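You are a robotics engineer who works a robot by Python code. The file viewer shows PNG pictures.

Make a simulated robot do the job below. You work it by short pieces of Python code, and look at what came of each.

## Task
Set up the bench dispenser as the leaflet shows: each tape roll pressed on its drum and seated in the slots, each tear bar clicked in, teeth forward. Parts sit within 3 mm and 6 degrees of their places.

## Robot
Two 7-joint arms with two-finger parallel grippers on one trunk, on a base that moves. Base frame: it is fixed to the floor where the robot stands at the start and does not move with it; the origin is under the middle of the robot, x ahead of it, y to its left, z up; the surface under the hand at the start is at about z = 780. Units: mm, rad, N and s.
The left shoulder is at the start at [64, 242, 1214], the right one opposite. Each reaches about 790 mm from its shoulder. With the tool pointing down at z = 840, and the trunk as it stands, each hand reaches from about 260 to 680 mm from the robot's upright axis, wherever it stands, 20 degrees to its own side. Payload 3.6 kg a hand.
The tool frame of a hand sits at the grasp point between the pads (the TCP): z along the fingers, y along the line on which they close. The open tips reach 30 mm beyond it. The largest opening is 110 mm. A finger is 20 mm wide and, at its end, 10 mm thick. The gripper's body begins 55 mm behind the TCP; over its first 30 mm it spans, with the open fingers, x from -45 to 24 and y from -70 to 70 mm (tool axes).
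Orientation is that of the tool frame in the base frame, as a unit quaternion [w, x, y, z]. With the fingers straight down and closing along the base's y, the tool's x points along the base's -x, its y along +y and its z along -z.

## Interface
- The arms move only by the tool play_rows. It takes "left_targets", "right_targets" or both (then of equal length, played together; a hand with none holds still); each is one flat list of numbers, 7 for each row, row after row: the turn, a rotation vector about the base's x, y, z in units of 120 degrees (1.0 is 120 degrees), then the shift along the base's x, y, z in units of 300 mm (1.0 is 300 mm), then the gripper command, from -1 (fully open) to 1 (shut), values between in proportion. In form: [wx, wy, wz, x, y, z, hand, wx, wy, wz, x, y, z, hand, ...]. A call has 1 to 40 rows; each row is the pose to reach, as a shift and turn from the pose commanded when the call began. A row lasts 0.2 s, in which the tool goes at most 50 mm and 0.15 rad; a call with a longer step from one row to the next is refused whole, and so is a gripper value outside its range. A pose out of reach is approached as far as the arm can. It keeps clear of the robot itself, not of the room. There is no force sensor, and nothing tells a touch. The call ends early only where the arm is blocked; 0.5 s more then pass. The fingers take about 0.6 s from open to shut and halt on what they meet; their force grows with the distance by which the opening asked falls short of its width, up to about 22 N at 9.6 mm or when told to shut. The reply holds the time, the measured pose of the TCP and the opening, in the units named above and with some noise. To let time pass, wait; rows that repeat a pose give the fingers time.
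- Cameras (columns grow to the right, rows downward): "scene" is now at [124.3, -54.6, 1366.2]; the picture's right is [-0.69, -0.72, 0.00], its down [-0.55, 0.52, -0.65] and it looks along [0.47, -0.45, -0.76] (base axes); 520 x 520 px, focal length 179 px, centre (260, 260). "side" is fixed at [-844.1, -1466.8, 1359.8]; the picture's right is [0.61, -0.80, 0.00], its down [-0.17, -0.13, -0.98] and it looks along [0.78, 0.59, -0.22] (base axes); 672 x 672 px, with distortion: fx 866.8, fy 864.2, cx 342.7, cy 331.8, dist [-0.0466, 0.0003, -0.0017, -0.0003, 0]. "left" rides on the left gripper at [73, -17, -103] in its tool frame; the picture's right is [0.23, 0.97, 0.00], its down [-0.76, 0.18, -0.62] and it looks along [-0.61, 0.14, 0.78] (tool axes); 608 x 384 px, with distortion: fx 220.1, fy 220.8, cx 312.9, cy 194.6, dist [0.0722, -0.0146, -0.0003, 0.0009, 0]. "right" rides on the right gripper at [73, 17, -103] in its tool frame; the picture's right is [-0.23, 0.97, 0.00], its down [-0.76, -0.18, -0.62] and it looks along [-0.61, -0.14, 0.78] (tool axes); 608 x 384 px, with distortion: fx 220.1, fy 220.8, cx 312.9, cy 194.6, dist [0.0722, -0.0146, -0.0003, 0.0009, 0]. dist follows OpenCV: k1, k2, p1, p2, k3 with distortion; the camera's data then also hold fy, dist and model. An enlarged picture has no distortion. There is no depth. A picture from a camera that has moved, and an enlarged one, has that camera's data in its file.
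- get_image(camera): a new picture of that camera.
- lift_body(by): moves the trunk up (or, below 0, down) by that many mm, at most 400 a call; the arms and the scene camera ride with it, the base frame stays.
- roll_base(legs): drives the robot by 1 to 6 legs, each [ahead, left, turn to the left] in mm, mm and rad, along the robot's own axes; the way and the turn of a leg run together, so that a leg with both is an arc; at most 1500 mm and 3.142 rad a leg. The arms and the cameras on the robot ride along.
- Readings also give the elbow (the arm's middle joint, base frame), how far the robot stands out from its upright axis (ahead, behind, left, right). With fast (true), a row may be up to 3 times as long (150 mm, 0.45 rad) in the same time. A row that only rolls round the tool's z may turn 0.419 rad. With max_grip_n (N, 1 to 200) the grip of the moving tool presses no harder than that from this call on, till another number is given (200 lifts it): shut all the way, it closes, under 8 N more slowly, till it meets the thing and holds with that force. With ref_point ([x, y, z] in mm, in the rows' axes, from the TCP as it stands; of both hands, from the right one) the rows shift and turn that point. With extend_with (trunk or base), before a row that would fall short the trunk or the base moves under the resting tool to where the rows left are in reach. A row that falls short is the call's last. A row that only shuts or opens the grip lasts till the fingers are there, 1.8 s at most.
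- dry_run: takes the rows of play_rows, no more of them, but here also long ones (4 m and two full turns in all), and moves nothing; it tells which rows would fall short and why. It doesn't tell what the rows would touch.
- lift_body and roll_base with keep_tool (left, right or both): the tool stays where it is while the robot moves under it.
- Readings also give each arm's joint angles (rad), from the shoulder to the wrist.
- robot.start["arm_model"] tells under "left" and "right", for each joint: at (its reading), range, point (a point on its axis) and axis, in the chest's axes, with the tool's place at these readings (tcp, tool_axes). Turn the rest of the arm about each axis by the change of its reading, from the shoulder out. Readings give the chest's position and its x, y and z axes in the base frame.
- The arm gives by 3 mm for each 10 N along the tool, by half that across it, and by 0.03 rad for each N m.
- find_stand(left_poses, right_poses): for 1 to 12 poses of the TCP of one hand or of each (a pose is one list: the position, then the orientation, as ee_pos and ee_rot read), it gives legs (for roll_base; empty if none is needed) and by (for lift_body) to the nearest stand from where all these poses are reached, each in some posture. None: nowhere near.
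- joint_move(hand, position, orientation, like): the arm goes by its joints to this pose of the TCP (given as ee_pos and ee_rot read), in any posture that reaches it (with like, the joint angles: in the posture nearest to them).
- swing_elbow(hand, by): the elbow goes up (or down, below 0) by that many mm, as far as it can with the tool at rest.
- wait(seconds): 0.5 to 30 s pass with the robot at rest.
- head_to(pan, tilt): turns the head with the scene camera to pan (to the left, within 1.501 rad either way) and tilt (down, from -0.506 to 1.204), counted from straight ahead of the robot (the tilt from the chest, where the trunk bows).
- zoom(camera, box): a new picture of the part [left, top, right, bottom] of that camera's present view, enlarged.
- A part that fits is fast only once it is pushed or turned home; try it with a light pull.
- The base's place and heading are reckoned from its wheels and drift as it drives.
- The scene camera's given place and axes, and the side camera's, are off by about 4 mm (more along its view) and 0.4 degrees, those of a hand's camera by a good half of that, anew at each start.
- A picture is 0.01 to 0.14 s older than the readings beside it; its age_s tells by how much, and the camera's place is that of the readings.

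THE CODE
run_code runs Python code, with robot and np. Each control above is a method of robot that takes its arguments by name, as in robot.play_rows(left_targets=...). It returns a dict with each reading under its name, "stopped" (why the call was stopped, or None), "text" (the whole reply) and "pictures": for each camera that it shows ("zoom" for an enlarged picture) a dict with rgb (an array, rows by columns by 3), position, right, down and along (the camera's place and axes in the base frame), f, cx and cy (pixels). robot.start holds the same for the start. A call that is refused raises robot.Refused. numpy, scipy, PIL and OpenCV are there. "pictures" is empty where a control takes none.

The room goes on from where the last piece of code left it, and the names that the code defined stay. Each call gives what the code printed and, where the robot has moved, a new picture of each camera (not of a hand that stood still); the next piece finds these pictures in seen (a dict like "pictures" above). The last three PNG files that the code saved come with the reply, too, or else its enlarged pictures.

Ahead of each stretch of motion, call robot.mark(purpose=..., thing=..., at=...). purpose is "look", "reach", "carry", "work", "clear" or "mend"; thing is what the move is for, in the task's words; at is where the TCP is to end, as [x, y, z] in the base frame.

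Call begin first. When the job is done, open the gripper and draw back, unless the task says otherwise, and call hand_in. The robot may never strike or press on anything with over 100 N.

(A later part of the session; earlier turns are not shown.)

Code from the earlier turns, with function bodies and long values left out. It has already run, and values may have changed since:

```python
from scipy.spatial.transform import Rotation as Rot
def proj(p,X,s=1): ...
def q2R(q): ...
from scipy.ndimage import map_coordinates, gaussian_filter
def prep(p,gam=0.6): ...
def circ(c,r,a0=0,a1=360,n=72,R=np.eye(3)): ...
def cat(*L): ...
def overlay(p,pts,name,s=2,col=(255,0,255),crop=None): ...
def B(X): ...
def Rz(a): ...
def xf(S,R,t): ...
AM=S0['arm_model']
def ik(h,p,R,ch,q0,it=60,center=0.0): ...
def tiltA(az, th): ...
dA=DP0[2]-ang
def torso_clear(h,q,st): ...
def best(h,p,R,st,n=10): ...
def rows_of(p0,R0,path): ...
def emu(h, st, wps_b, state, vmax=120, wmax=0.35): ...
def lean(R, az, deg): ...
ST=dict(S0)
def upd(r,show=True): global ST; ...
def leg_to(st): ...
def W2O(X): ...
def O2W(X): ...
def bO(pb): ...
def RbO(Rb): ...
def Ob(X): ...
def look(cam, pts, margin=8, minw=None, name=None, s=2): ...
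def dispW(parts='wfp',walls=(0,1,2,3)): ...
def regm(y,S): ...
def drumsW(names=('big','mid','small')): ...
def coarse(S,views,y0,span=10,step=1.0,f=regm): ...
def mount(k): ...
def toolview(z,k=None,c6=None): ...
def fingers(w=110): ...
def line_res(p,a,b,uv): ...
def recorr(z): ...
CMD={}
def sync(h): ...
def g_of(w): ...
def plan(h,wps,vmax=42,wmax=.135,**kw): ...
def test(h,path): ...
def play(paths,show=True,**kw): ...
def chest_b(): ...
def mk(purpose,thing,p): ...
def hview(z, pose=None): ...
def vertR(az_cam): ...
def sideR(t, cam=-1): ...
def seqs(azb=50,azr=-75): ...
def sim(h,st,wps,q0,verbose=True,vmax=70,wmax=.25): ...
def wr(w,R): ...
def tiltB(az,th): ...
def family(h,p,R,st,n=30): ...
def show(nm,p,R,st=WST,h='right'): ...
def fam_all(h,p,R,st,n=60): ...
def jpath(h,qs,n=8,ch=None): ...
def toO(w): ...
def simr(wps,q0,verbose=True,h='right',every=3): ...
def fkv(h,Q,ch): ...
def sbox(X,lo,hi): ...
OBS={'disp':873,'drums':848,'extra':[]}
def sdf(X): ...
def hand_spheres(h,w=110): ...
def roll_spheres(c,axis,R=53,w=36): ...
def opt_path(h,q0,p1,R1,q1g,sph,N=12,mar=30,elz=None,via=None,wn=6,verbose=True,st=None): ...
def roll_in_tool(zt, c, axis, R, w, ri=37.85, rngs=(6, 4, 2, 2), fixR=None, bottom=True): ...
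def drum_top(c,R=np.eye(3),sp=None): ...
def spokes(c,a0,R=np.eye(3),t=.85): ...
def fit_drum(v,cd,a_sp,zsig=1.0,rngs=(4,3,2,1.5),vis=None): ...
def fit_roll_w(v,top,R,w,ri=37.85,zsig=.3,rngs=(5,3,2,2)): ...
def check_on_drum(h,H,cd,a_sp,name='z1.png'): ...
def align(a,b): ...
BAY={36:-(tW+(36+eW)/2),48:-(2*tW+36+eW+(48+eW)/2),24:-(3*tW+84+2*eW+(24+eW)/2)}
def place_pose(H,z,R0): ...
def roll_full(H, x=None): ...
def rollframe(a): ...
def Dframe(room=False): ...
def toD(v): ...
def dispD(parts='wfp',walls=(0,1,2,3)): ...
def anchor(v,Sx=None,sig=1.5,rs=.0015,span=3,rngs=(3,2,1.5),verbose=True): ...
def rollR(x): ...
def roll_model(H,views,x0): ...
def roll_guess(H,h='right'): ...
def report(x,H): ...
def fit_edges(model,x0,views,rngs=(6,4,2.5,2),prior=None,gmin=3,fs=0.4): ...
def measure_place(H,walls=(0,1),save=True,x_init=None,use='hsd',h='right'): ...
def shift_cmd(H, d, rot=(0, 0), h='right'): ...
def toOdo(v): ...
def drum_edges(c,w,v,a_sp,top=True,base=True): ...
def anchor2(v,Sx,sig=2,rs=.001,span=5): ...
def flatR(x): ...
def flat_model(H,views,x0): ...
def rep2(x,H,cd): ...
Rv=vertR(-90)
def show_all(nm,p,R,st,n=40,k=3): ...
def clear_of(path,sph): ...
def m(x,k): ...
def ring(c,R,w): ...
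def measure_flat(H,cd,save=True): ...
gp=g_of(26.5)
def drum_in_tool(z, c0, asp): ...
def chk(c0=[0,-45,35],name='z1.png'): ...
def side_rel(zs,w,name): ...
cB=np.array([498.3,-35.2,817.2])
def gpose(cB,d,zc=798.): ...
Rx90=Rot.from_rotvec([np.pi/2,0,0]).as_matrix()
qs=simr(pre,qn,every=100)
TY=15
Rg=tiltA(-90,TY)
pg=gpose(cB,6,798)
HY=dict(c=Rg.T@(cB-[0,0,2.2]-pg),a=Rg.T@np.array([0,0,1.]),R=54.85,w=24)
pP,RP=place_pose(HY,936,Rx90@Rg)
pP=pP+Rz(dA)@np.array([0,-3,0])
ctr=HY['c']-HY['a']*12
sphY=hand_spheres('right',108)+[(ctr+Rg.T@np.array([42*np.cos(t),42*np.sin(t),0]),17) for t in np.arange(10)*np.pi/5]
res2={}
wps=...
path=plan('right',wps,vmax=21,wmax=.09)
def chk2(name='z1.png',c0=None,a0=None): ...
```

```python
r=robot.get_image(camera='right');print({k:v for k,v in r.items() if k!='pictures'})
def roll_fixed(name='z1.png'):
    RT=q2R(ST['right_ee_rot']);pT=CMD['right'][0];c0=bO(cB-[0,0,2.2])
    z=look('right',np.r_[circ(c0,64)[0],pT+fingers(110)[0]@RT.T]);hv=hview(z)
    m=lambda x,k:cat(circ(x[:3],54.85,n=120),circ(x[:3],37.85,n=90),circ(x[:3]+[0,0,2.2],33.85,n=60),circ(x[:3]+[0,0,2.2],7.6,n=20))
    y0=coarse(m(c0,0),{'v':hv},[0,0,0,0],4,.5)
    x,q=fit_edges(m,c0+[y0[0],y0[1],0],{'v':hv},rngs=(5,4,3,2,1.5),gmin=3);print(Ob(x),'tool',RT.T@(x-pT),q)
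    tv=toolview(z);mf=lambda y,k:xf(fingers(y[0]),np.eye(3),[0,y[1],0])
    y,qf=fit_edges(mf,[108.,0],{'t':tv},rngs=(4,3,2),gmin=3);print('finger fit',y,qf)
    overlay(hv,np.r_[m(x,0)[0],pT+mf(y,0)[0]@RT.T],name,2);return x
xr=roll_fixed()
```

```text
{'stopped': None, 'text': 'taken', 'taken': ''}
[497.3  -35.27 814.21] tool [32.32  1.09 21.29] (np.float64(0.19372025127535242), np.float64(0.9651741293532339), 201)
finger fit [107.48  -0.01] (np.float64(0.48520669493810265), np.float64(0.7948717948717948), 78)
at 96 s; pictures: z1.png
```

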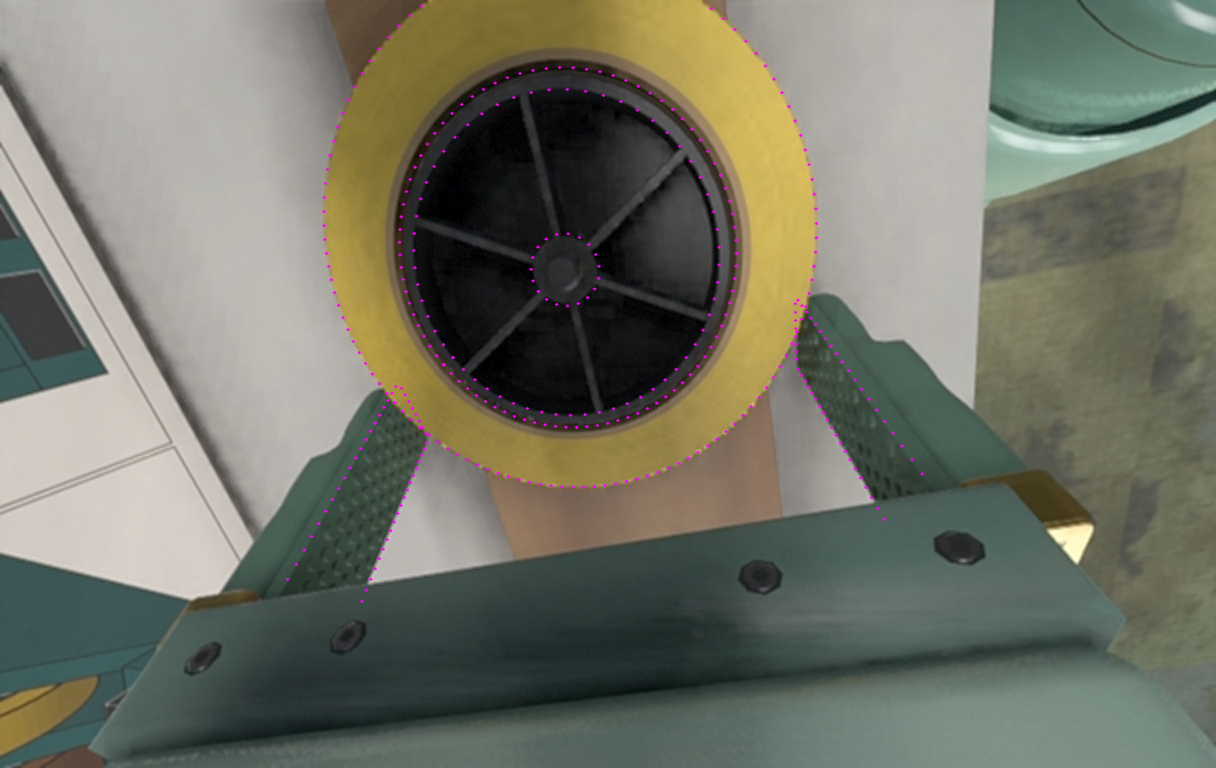

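```python
cB=np.array([497.8,-35.3,816.6]);pg=gpose(cB,6,798)
RgO=RbO(Rg)
path=[(bO(gpose(cB,19,798.5)),RgO,g_of(104.3)),(bO(gpose(cB,18,798)),RgO,-1.),(bO(gpose(cB,14,798)),RgO,-1.),(bO(gpose(cB,9,798)),RgO,-1.),(bO(pg),RgO,-1.)]
mk('reach','yellow tape roll on its drum',bO(pg))
r=play({'right':path})
xr=roll_fixed()
RT=q2R(ST['right_ee_rot']);corner=CMD['right'][0]+RT@[10,0,31];print('corner - centre',B(corner-xr))
```

```text
right rows 5 t 97.4 at [498.18 -12.72 825.9 ] err [ 0.37 -1.1   0.54] rot err deg [ 0.02  0.21 -0.15] w 109.7 elbow [ 518.52 -232.32 1114.9 ] q [1.384, -0.278, -1.939, 1.201, 1.981, -1.768, 0.726] chest z 1218.2
[497.63 -35.3  814.92] tool [20.18  0.07 16.2 ] (np.float64(0.19879554639422103), np.float64(0.9163179916317992), 239)
finger fit [108.91  -0.03] (np.float64(0.5263339062500695), np.float64(0.59375), 64)
corner - centre [  0.05   6.01 -16.93]
at 97 s; pictures: scene, right, side, z1.png
```

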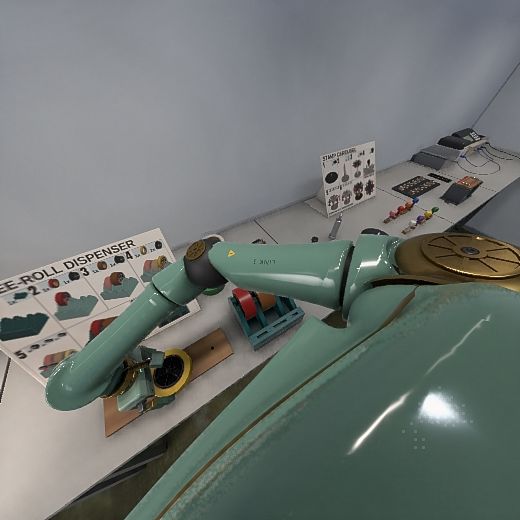

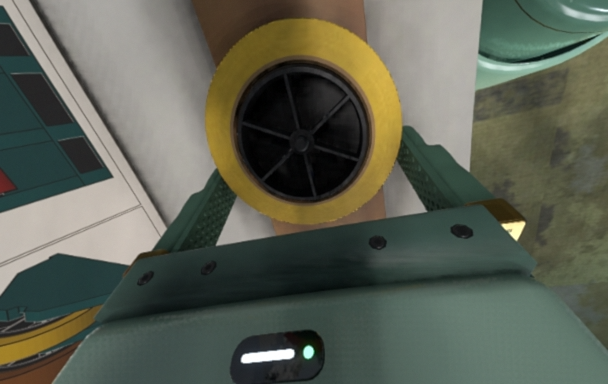

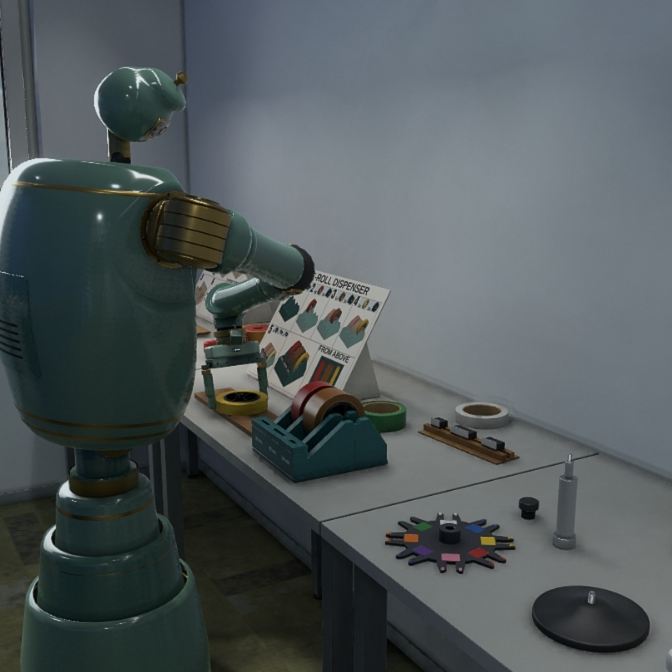

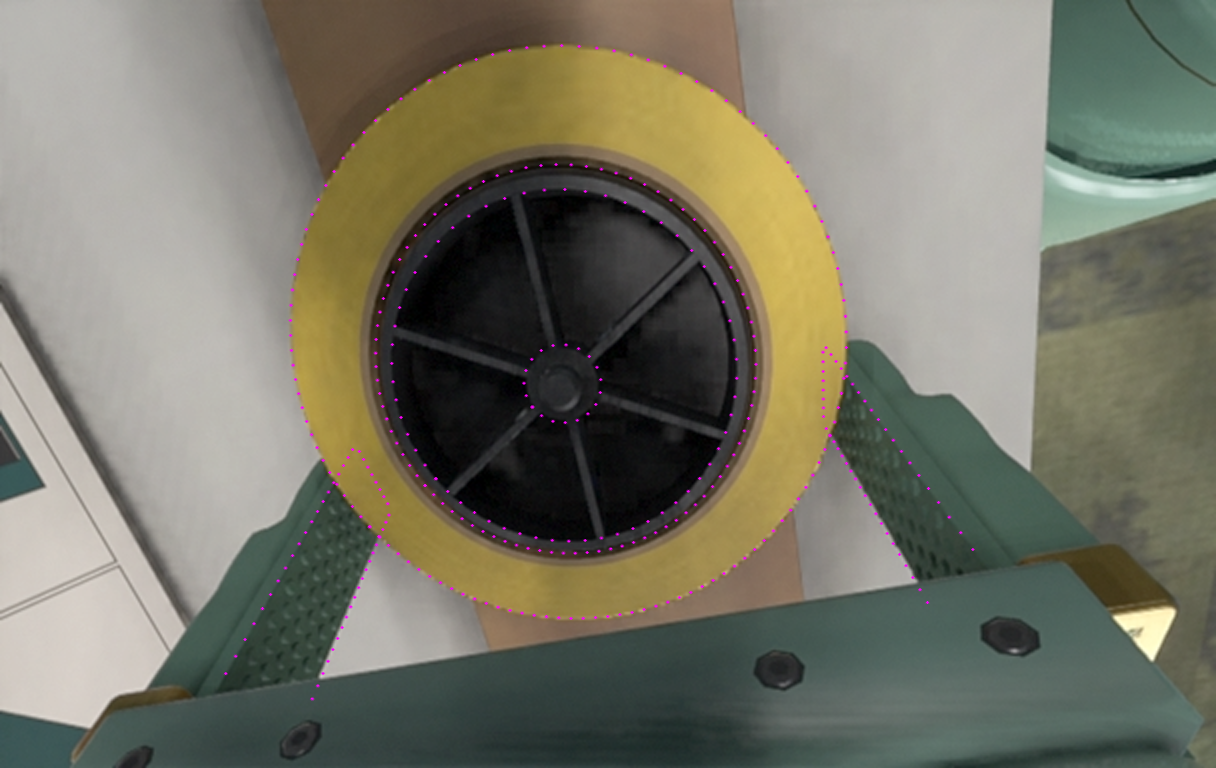

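```python
r=play({'right':[(bO(pg),RgO,1.)]})
xr=roll_fixed('z2.png')
if 100<ST['right_gripper_width']<109.5:
    mk('carry','yellow tape roll on its drum',bO(pP))
    r=play({'right':plan('right',toO([(pg+[0,0,34],Rg,1.)]),vmax=14)})
    RT=q2R(ST['right_ee_rot'])
    x,Rm_=chk2(c0=np.array([20.2,0,16.2]),a0=Rg.T@np.array([0,0,1.]))
    zs=look('side',circ(O2W(bO(cB))+[0,0,20],75)[0],name='z3.png',s=1.5)
```

```text
right rows 1 t 98.3 at [498.18 -12.72 825.9 ] err [ 0.37 -1.1   0.54] rot err deg [-0.14  0.18 -0.14] w 108.0 elbow [ 518.52 -232.32 1114.9 ] q [1.384, -0.278, -1.939, 1.199, 1.983, -1.768, 0.726] chest z 1218.3
[498.06 -34.82 815.14] tool [19.73 -0.35 15.92] (np.float64(0.19476104139478648), np.float64(0.9545454545454546), 242)
finger fit [107.71  -0.07] (np.float64(0.5722102561630269), np.float64(0.59375), 64)
right rows 4 t 99.5 at [497.76 -13.77 861.2 ] err [-0.05 -2.15  1.84] rot err deg [ 0.02  0.21 -0.15] w 108.0 elbow [ 530.67 -233.72 1137.7 ] q [1.47, -0.258, -1.908, 1.29, 2.065, -1.815, 0.787] chest z 1218.2
roll top in tool [19.77 -0.37 16.01] axis [ 0.26 -0.   -0.96] (np.float64(0.020135100977434206), np.float64(0.9703872437357631), 439) bench [498.08 -34.85 849.  ] axis deg [ 0.28 -0.25 57.3 ]
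at 100 s; pictures: scene, right, side, z2.png, z1.png, z3.png
```

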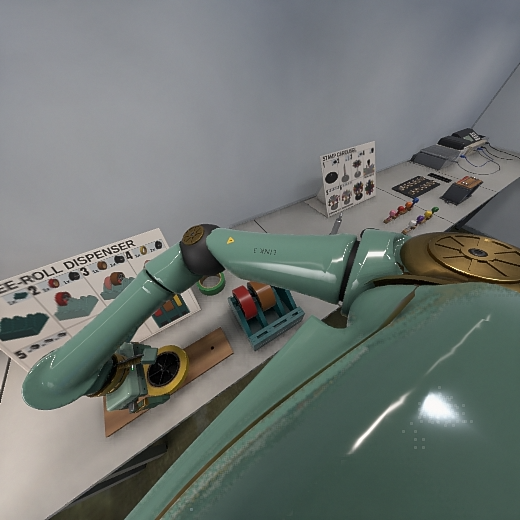

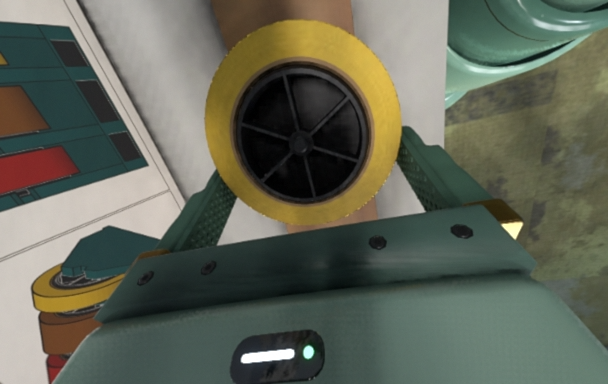

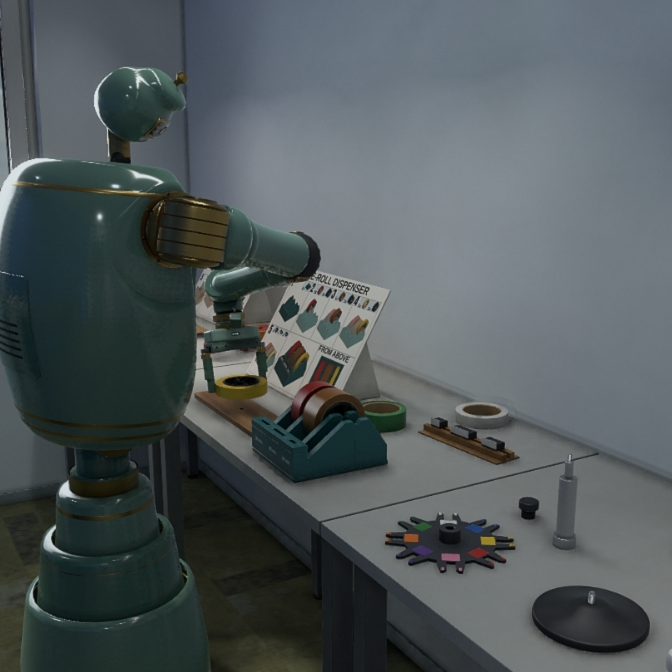

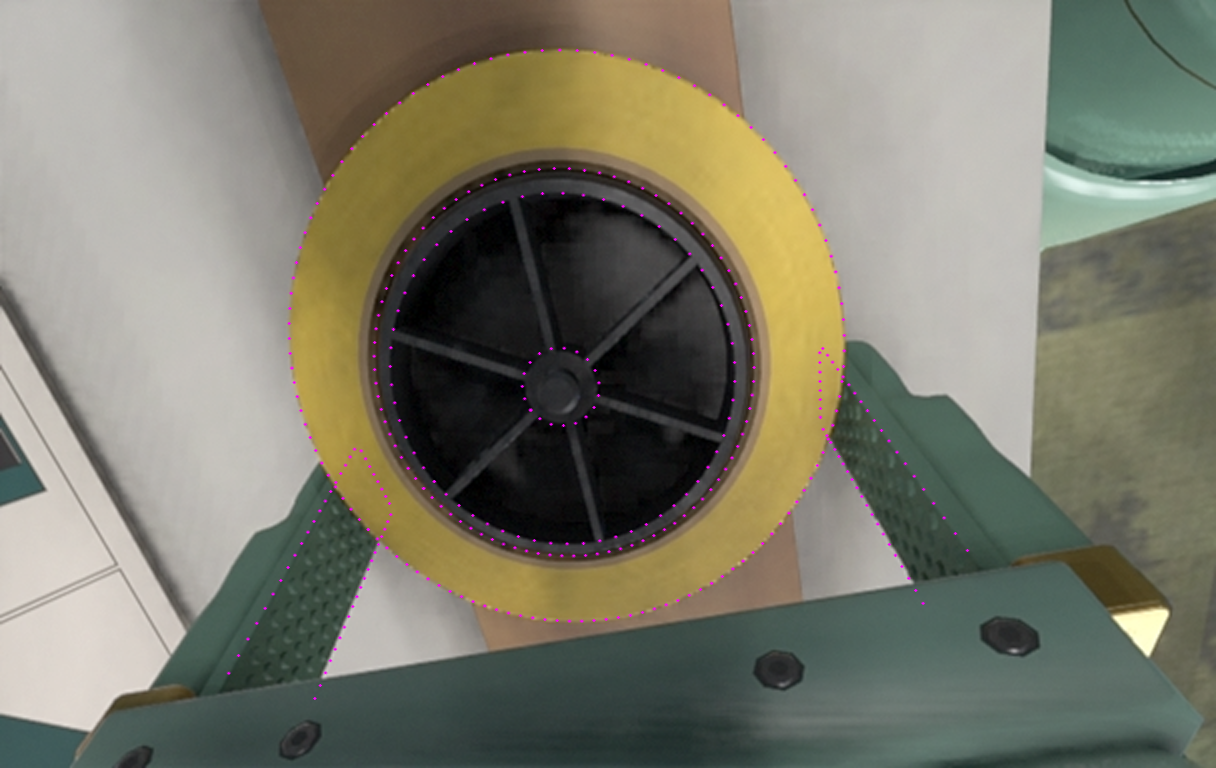

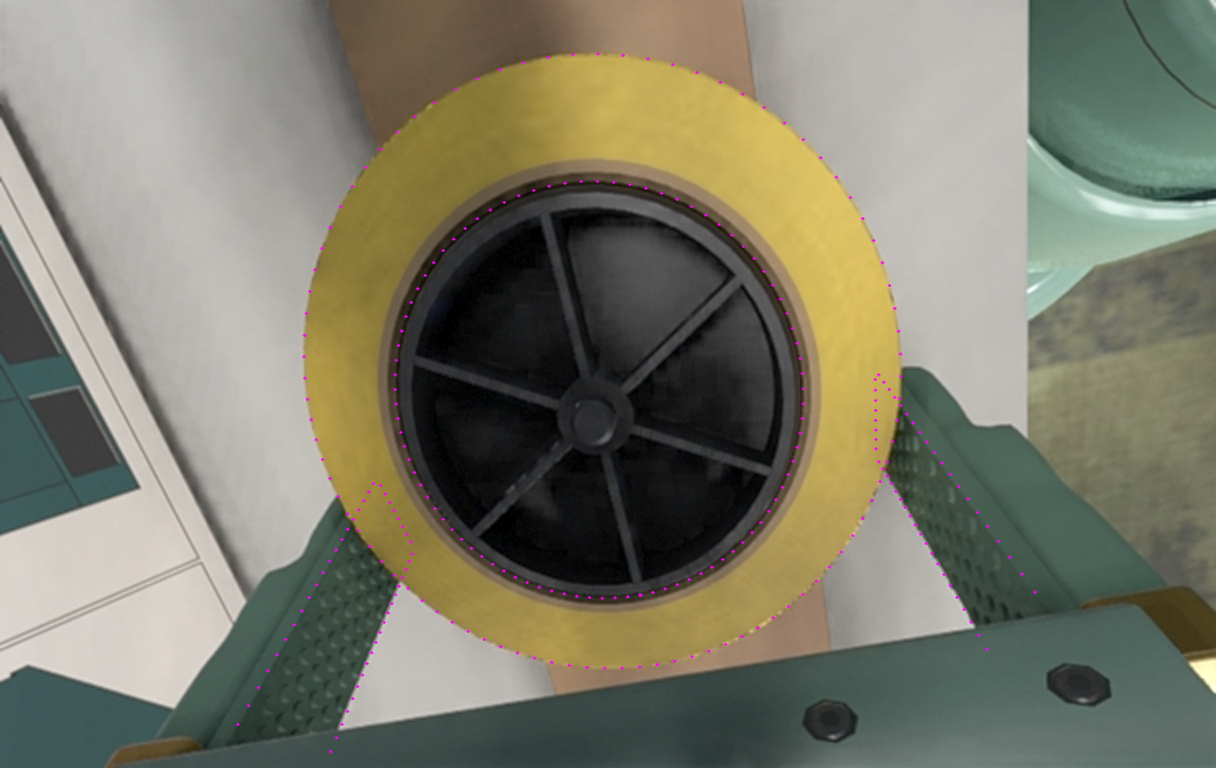

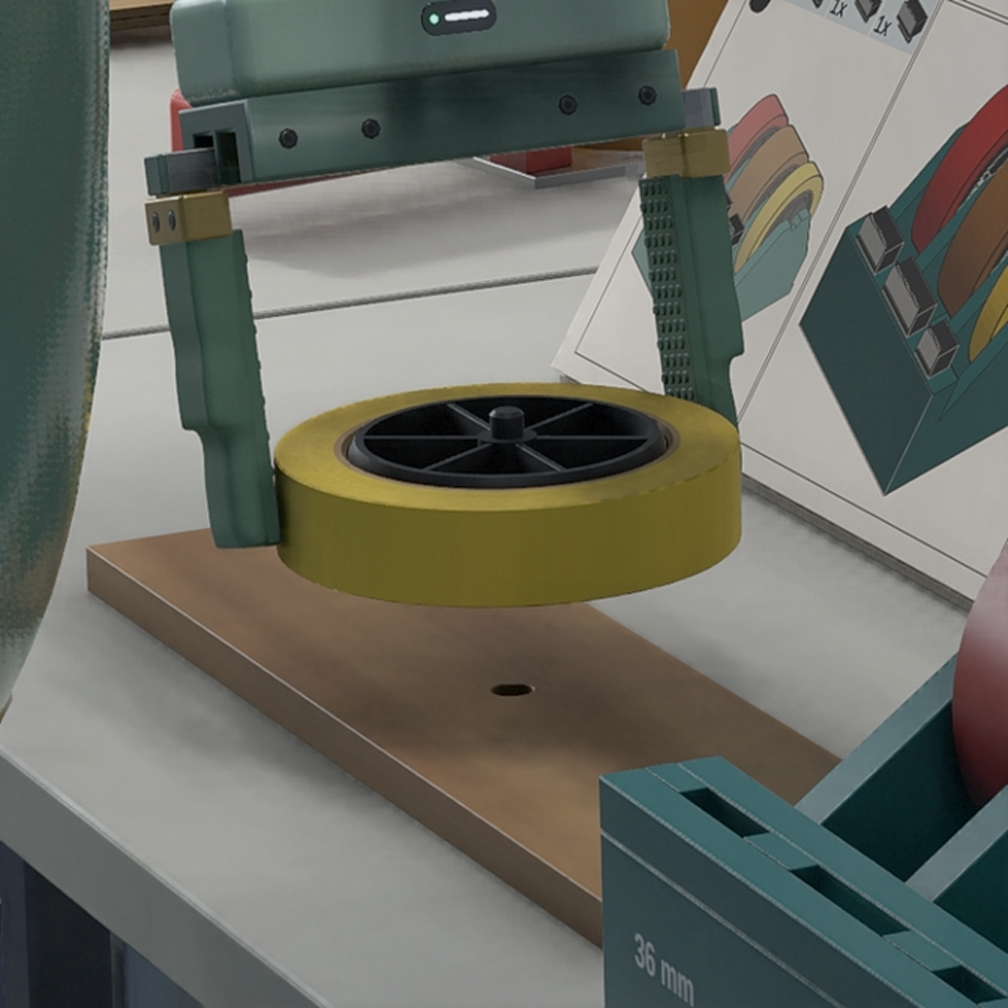

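```python
HY=dict(c=x[:3].copy(),a=Rm_[:,2].copy(),R=54.85,w=24);print(HY)
pP,RP=place_pose(HY,936,Rx90@Rg);pP=pP+Rz(dA)@np.array([-.9,2,0]);print(pP)
ctr=HY['c']-HY['a']*13
sphY=hand_spheres('right',108)+[(ctr+Rg.T@np.array([42*np.cos(t),42*np.sin(t),0]),17) for t in np.arange(16)*np.pi/8]
qs=np.array(ST['right_joint angles'])
w_,qe=opt_path('right',qs,pP+[2,8,38],RP,[0.6,1.61,-1.24,1.85,-0.35,1.16,0.54],sphY,N=12,via=[0,0,0,.4,-.8,0,0],wn=4,elz=1180)
pathY=plan('right',toO(w_+[(pP,RP)]),vmax=42,wmax=.12)
print(test('right',pathY));print(clear_of(pathY,sphY))
print([Ob(p).round().tolist() for p,R,g in pathY[-6:]])
```

```text
{'c': array([19.77, -0.37, 16.01]), 'a': array([ 0.26, -0.  , -0.96]), 'R': 54.85, 'w': 24}
[ 542.44 -432.41  959.28]
[517. -31. 876.] [ 0.3 -0.1 -0.9] [ 1.55 -0.15 -1.96  1.63  1.69 -1.75  0.83] el [ 551. -266. 1161.] d 23 to 94
[536. -50. 893.] [ 0.5  0.1 -0.9] [ 1.59  0.01 -2.02  1.91  1.3  -1.68  0.86] el [ 569. -311. 1171.] d 30 to 79
[551. -74. 911.] [ 0.6  0.4 -0.8] [ 1.6   0.2  -2.07  2.11  0.92 -1.57  0.87] el [ 579. -370. 1173.] d 44 to 69
[ 562. -101.  931.] [ 0.5  0.5 -0.6] [ 1.61  0.4  -2.12  2.24  0.57 -1.39  0.86] el [ 578. -435. 1176.] d 47 to 80
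[ 571. -130.  952.] [ 0.5  0.7 -0.6] [ 1.64  0.61 -2.16  2.32  0.28 -1.14  0.84] el [ 563. -500. 1185.] d 39 to 103
[ 576. -163.  972.] [ 0.4  0.7 -0.5] [ 1.68  0.83 -2.2   2.36  0.04 -0.83  0.81] el [ 535. -560. 1197.] d 41 to 133
[ 578. -198.  990.] [ 0.4  0.8 -0.5] [ 1.74  1.03 -2.22  2.37 -0.12 -0.48  0.77] el [ 496. -611. 1207.] d 55 to 165
[ 578. -237. 1006.] [ 0.3  0.9 -0.4] [ 1.81  1.23 -2.24  2.35 -0.23 -0.12  0.73] el [ 450. -650. 1213.] d 38 to 180
[ 574. -278. 1016.] [ 0.2  0.9 -0.4] [ 1.87  1.39 -2.28  2.29 -0.3   0.23  0.69] el [ 405. -676. 1212.] d 30 to 189
[ 567. -323. 1018.] [ 0.1  0.9 -0.3] [ 1.92  1.53 -2.31  2.2  -0.39  0.56  0.71] el [ 365. -692. 1204.] d 30 to 186
[ 557. -372. 1009.] [ 0.1  1.  -0.3] [ 1.91  1.64 -2.32  2.09 -0.48  0.87  0.76] el [ 333. -700. 1197.] d 22 to 187
[ 544. -424.  997.] [ 0.   1.  -0.3] [ 1.89  1.72 -2.32  1.96 -0.57  1.15  0.83] el [ 308. -704. 1192.] d 18 to 188
(24, 'every row is in reach')
[19, 20, 21, 23, 24, 27, 31, 36, 44, 54, 45, 39, 39, 47, 49, 34, 30, 30, 29, 24, 19, 17, 13, 4]
[[565.0, -333.0, 1017.0], [560.0, -360.0, 1012.0], [553.0, -388.0, 1007.0], [546.0, -417.0, 1001.0], [543.0, -431.0, 975.0], [542.0, -432.0, 959.0]]
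at 100 s; pictures: scene, side
```

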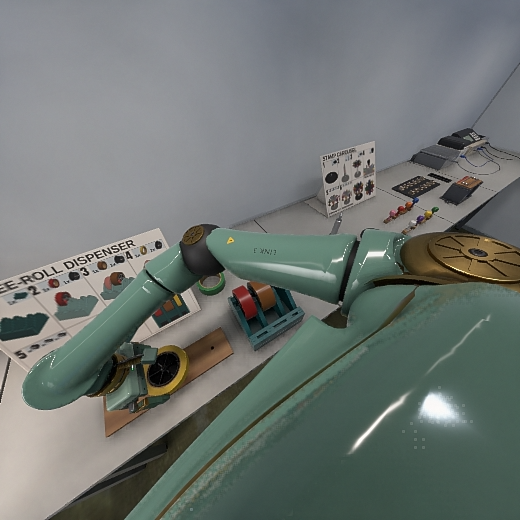

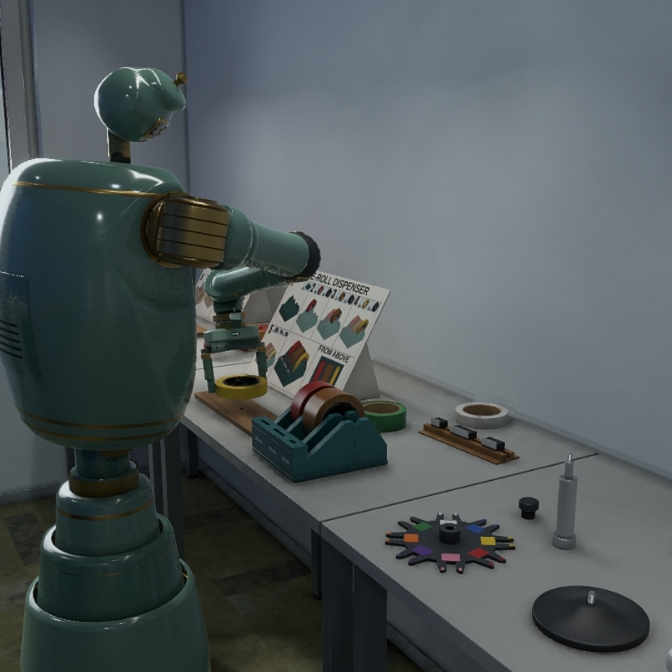

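```python
w_=res2['b'][:-2]+[(np.array([555.,-375,1012]),res2['b'][-2][1]),(pP+[2,8,38],RP),(pP,RP)]
pathY=plan('right',toO(w_),vmax=42,wmax=.12)
t=test('right',pathY);cl=clear_of(pathY,sphY);print(t,cl)
if 'every row is in reach' in t[1] and min(cl[:-2])>14:
    mk('carry','yellow tape roll on its drum',bO(pP-[0,0,83.6]))
    r=play({'right':pathY})
    x,Rm_=chk2(c0=HY['c'],a0=HY['a'])
```

```text
(25, 'every row is in reach') [19, 19, 21, 23, 26, 30, 36, 44, 54, 64, 64, 51, 40, 32, 30, 37, 41, 39, 45, 40, 30, 22, 18, 13, 4]
right rows 25 t 105.4 at [ 541.   -434.12  962.  ] err [-1.45 -1.71  2.72] rot err deg [0.21 0.06 0.26] w 108.0 elbow [ 337.94 -700.11 1206.5 ] q [1.018, 1.621, -1.646, 1.871, -0.377, 1.155, 0.56] chest z 1218.2
roll top in tool [19.84 -0.26 16.56] axis [ 0.26  0.01 -0.96] (np.float64(0.033472473185778284), np.float64(0.9623059866962306), 451) bench [ 542.92 -421.55  935.82] axis deg [ -1.92 -57.27  -0.19]
at 105 s; pictures: scene, right, side, z1.png
```

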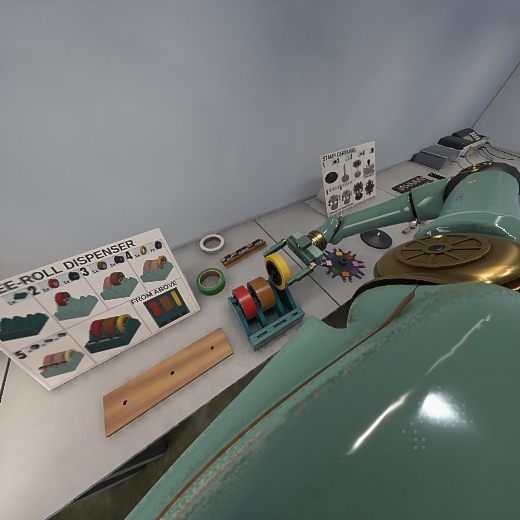

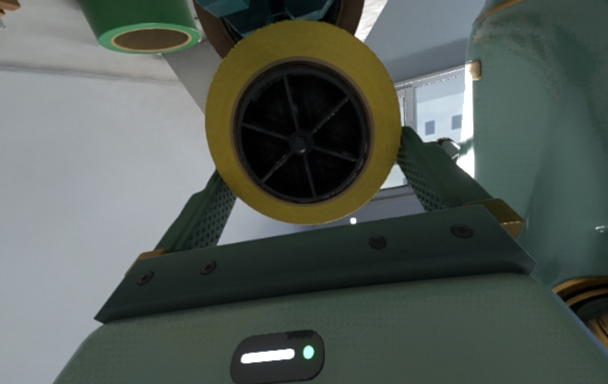

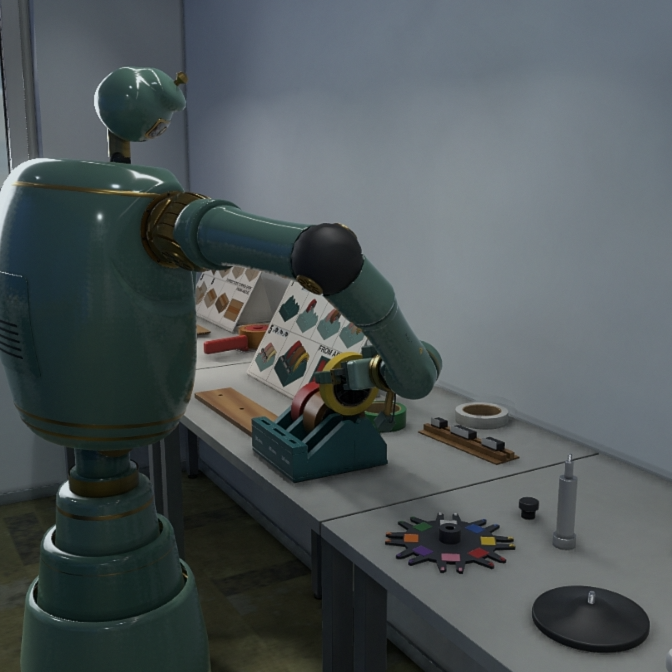

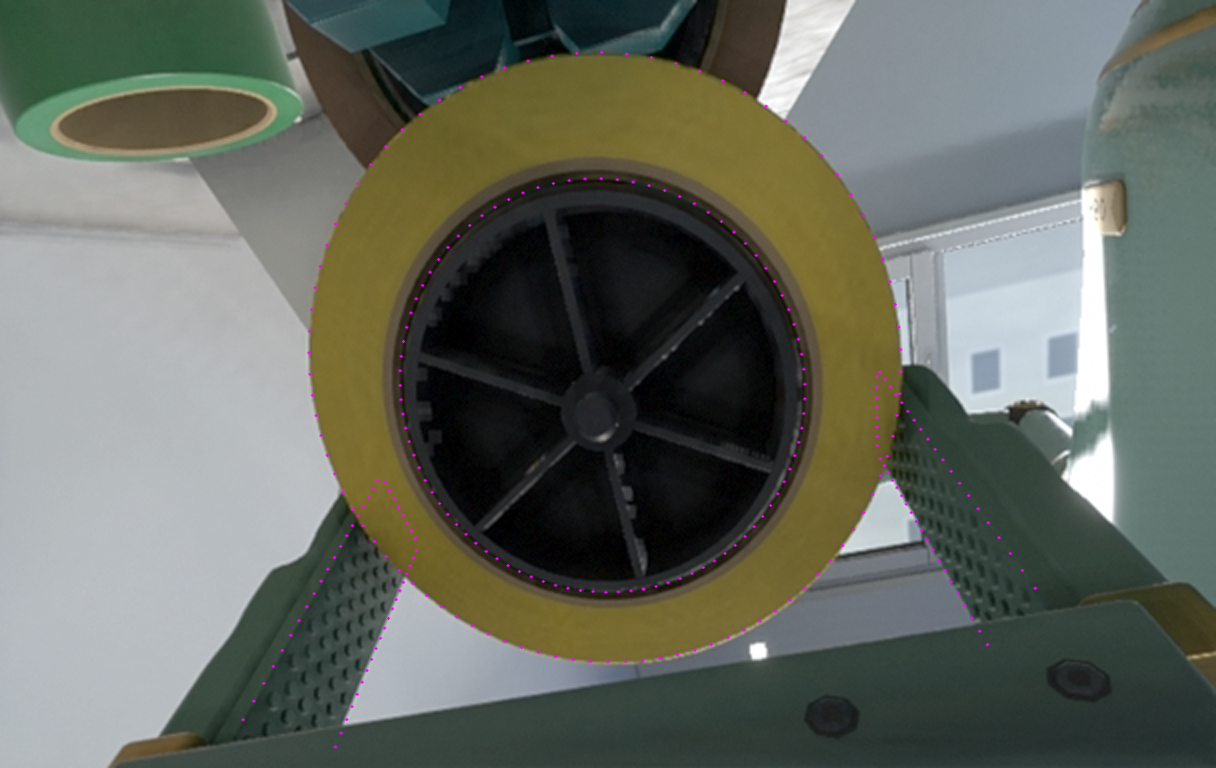

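```python
POFF=np.array([0,-2.,2.5,0,0]);print(roll_guess(HY),BAY[24]-12)
out,V=measure_place(HY,walls=(2,3),use='sd')
```

```text
[ 124.15 -162.37  936.04    0.      0.  ] -164.46072642213383
anchor s [-0.12  0.08  0.4 ] [-0.01 -0.    0.  ] (np.float64(0.006159433779348646), np.float64(0.98998998998999), 999)
anchor d [0.1  0.18 0.01] [ 0.    0.   -0.01] (np.float64(0.00686808860261296), np.float64(0.9887640449438202), 979)
scene+side (np.float64(0.03820486025116926), np.float64(0.9306197964847364), 1081)
  mid: da -3.00 db -0.66 z 937.33   roll about a -0.12 deg, yaw -0.27 deg
all (np.float64(0.03820486025116926), np.float64(0.9306197964847364), 1081)
  mid: da -3.00 db -0.66 z 937.33   roll about a -0.12 deg, yaw -0.27 deg
at 105 s; pictures: z2.png, z3.png
```

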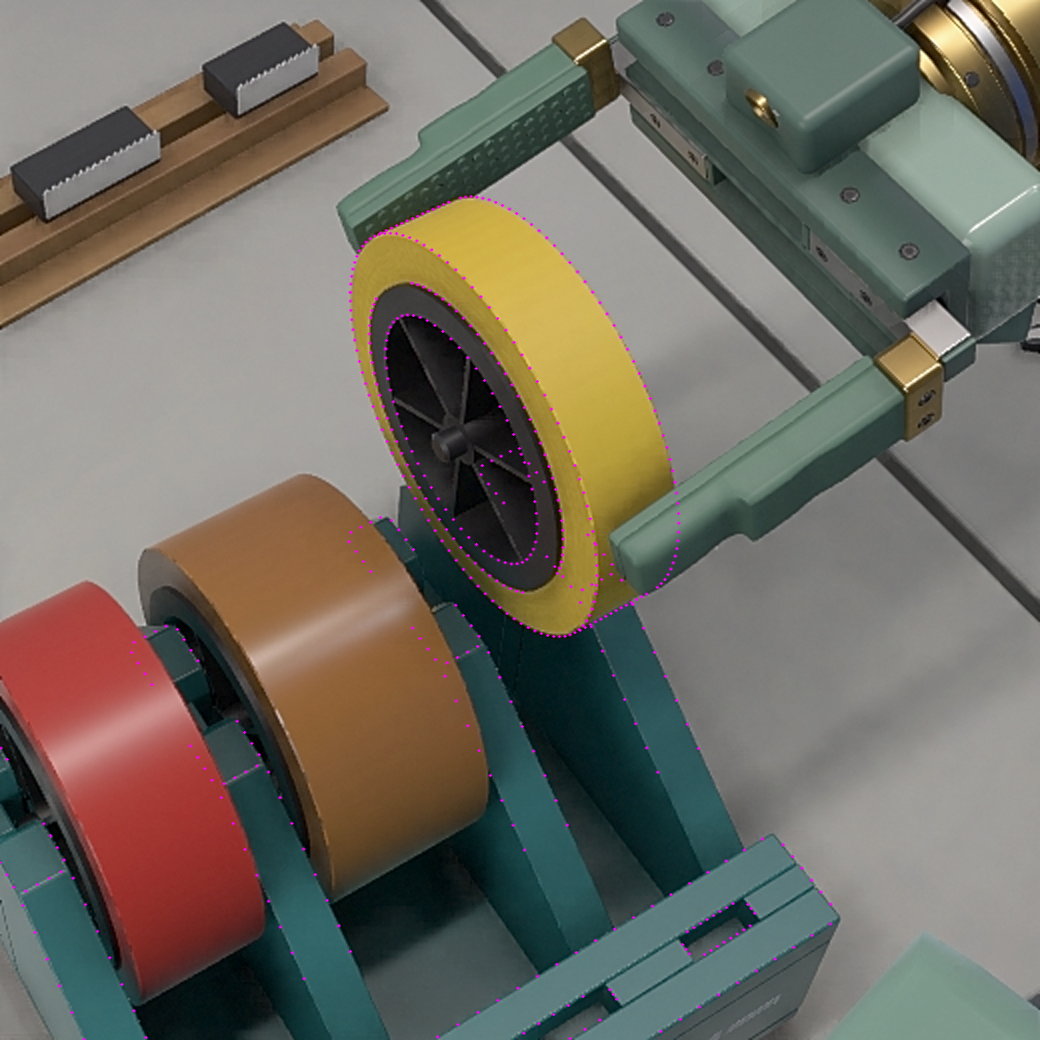

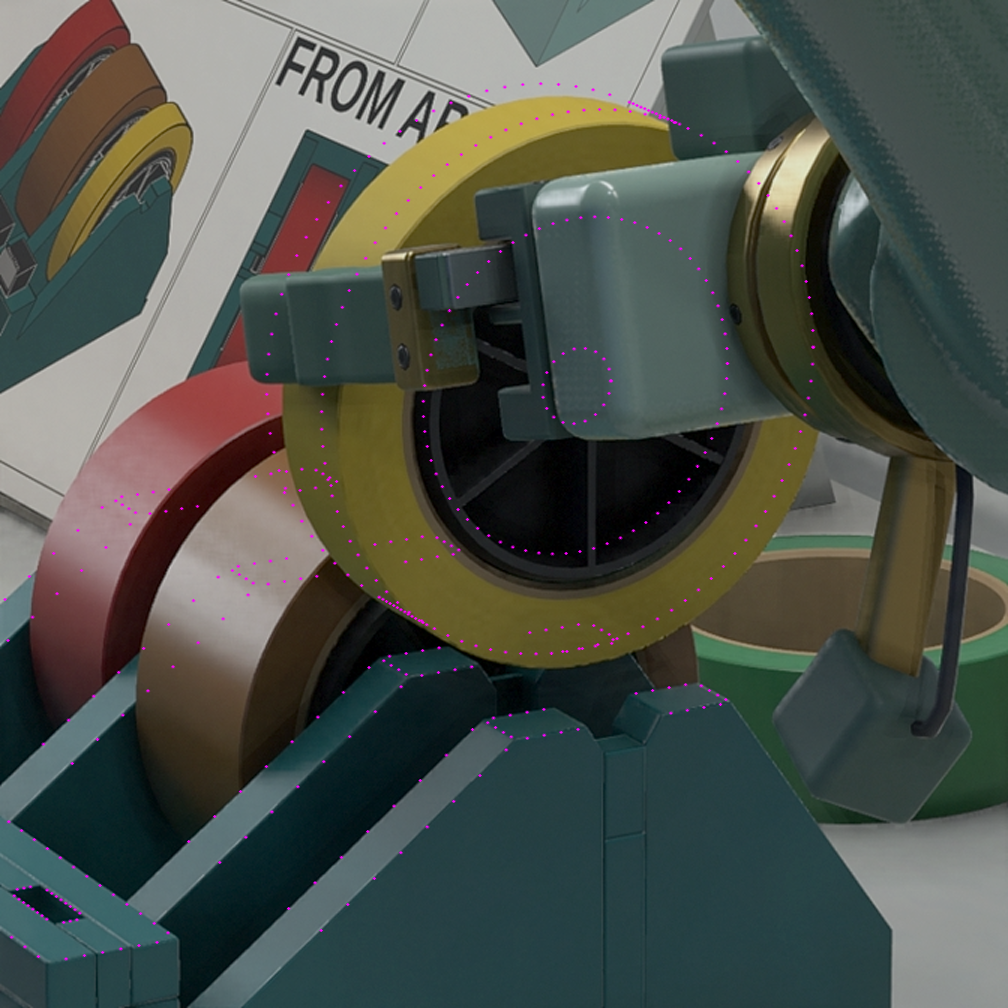

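```python
def refit(H,V,x0,ks='sd',span=(-6,-3,0,3,6)):
    U={k:V[k] for k in ks};ray_=x0[:3]-V['s']['position'];ray_/=np.linalg.norm(ray_);best=None
    for t in span:
        xi=x0+np.r_[ray_*t,0,0];mm=roll_model(H,U,xi);x,q=fit_edges(mm,xi,U,rngs=(4,3,2,2),gmin=2,prior=lambda x:(x-xi)/np.array([3,3,3,.02,.02]))
        print(t,x.round(2),q)
        sc=q[1]*q[2]
        if best is None or sc>best[0]: best=(sc,x,mm)
    _,x,mm=best;mid=report(x,H)
    for k,nm,s in(('s','z2.png',2),('d','z3.png',1.5)): overlay(V[k],np.r_[mm(x,k)[0],dispD()[0]],nm,s)
    return x,mid
xm,mid=refit(HY,V,out['all'])
```

```text
-6 [ 118.68 -162.86  941.87   -0.     -0.01] (np.float64(0.017103117852696432), np.float64(0.9102439024390244), 1025)
-3 [ 121.09 -164.28  939.31   -0.     -0.  ] (np.float64(0.011313922995216311), np.float64(0.8869323447636701), 1079)
0 [ 122.47 -165.47  936.55   -0.     -0.  ] (np.float64(0.01125998183545344), np.float64(0.9404096834264432), 1074)
3 [ 123.92 -166.46  934.47    0.     -0.  ] (np.float64(0.013891746251356479), np.float64(0.9237588652482269), 1128)
6 [ 124.72 -167.19  932.8     0.     -0.  ] (np.float64(0.012418981596018038), np.float64(0.9438914027149321), 1105)
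  mid: da -0.38 db -2.73 z 932.85   roll about a 0.22 deg, yaw -0.10 deg
at 105 s; pictures: z2.png, z3.png
```

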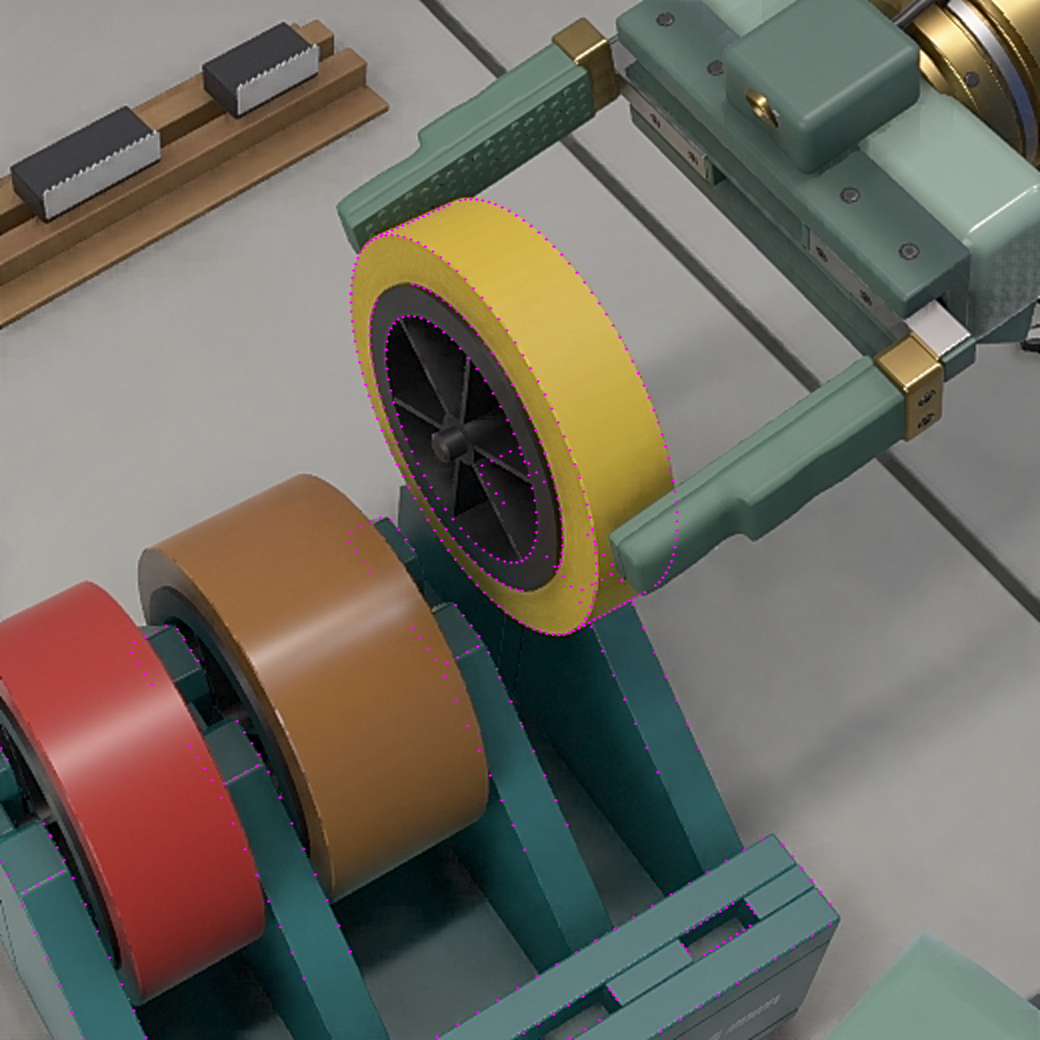

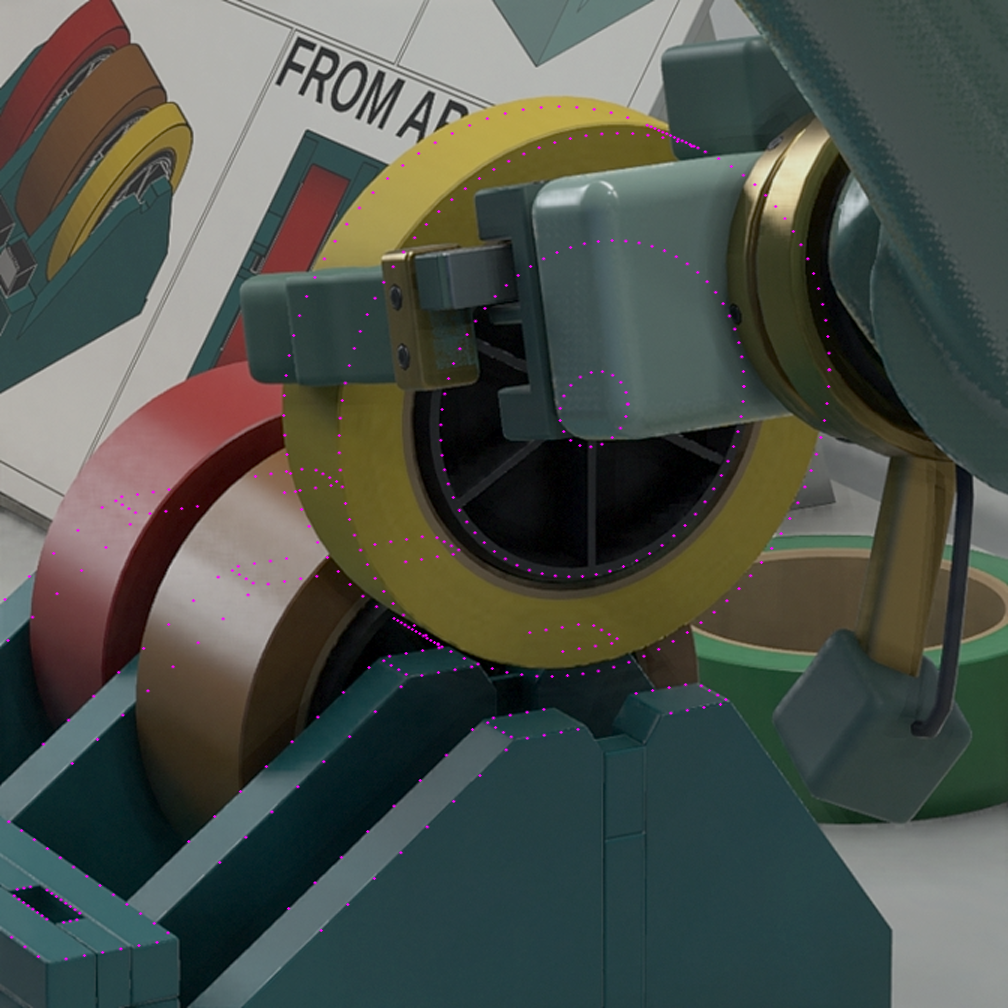

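```python
def gscore(v,S):
    G=np.sqrt(sum((np.gradient(prep(v)[...,c])[a])**2 for c in range(3) for a in(0,1)));G=gaussian_filter(np.minimum(G,10),.8)
    return lambda P:map_coordinates(G,(proj(v,P)-.5).T[::-1],order=1).mean()
def meas2(H,walls=(2,3)):
    x0=roll_guess(H)+POFF;R,t=Dframe();Rw=rollR(x0)
    pts=np.r_[circ(x0[:3],H['R'],R=Rw)[0],circ(x0[:3]-H['w']*Rw[:,2],H['R'],R=Rw)[0],dispD('w',walls)[0]];po=pts@R.T+t
    V={'s':anchor(look('scene',po,margin=10),sig=1,rs=.001),'d':anchor(look('side',O2W(po)),sig=.7,rs=.0005)}
    return fit2(H,V,x0)+(V,)
def fit2(H,V,x0):
    mm=roll_model(H,V,x0);gs=gscore(V['s'],0);gd=gscore(V['d'],0)
    ray_=x0[:3]-V['s']['position'];ray_/=np.linalg.norm(ray_);e1_=np.cross(ray_,[0,0,1]);e1_/=np.linalg.norm(e1_);e2_=np.cross(ray_,e1_)
    g=np.arange(-4,4.1,.25);P0=mm(x0,'s')[0];a,b=max(((a,b) for a in g for b in g),key=lambda ab:gs(P0+ab[0]*e1_+ab[1]*e2_))
    x1=x0+np.r_[a*e1_+b*e2_,0,0];P1=mm(x1,'d')[0];t=max(np.arange(-8,8.1,.2),key=lambda t:gd(P1+t*ray_));x1[:3]+=t*ray_
    x,q=fit_edges(mm,x1,V,rngs=(2.5,2,2),gmin=2,prior=lambda x:(x-x1)/np.array([3,3,3,.02,.02]));print('coarse',x1.round(2),'fine',x.round(2),q)
    mid=report(x,H)
    for k,nm,s in(('s','z2.png',2),('d','z3.png',1.5)): overlay(V[k],np.r_[mm(x,k)[0],dispD()[0]],nm,s)
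    return x,mid
xm,mid=fit2(HY,V,roll_guess(HY)+POFF)
POFF=np.r_[(xm-roll_guess(HY))[:3],0,0];print(POFF)
p1,R1=shift_cmd(HY,[.6,.8,-16.5])
r=play({'right':plan('right',[(p1,R1)],vmax=9)})
xm,mid,V=meas2(HY);POFF=np.r_[(xm-roll_guess(HY))[:3],0,0];print(POFF)
```

```text
coarse [ 124.16 -166.7   934.15    0.      0.  ] fine [ 124.16 -166.64  934.09    0.     -0.  ] (np.float64(0.008396065027996344), np.float64(0.9259259259259259), 1134)
  mid: da -0.96 db -2.17 z 934.11   roll about a 0.09 deg, yaw -0.05 deg
[ 0.01 -4.26 -1.95  0.    0.  ]
right rows 2 t 106.3 at [ 544.57 -432.8   944.2 ] err [ 1.5  -1.19  1.42] rot err deg [ 0.05 -0.05  0.09] w 108.0 elbow [ 345.38 -699.41 1198.4 ] q [0.997, 1.583, -1.662, 1.833, -0.358, 1.152, 0.517] chest z 1218.2
anchor s [-0.13  0.11  0.36] [-0.03  0.01  0.02] (np.float64(0.017667194280577603), np.float64(0.9871541501976284), 1012)
anchor d [-0.19 -0.28 -0.02] [ 0.01 -0.01 -0.01] (np.float64(0.01866547175986821), np.float64(0.9927536231884058), 966)
coarse [ 124.94 -165.66  918.5     0.      0.  ] fine [ 125.06 -165.7   918.57    0.     -0.  ] (np.float64(0.007678602416898473), np.float64(0.9137931034482759), 1160)
  mid: da -0.06 db -1.24 z 918.60   roll about a 0.16 deg, yaw -0.02 deg
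[ 0.23 -4.07 -0.94  0.    0.  ]
at 106 s; pictures: scene, right, side, z2.png, z3.png
```

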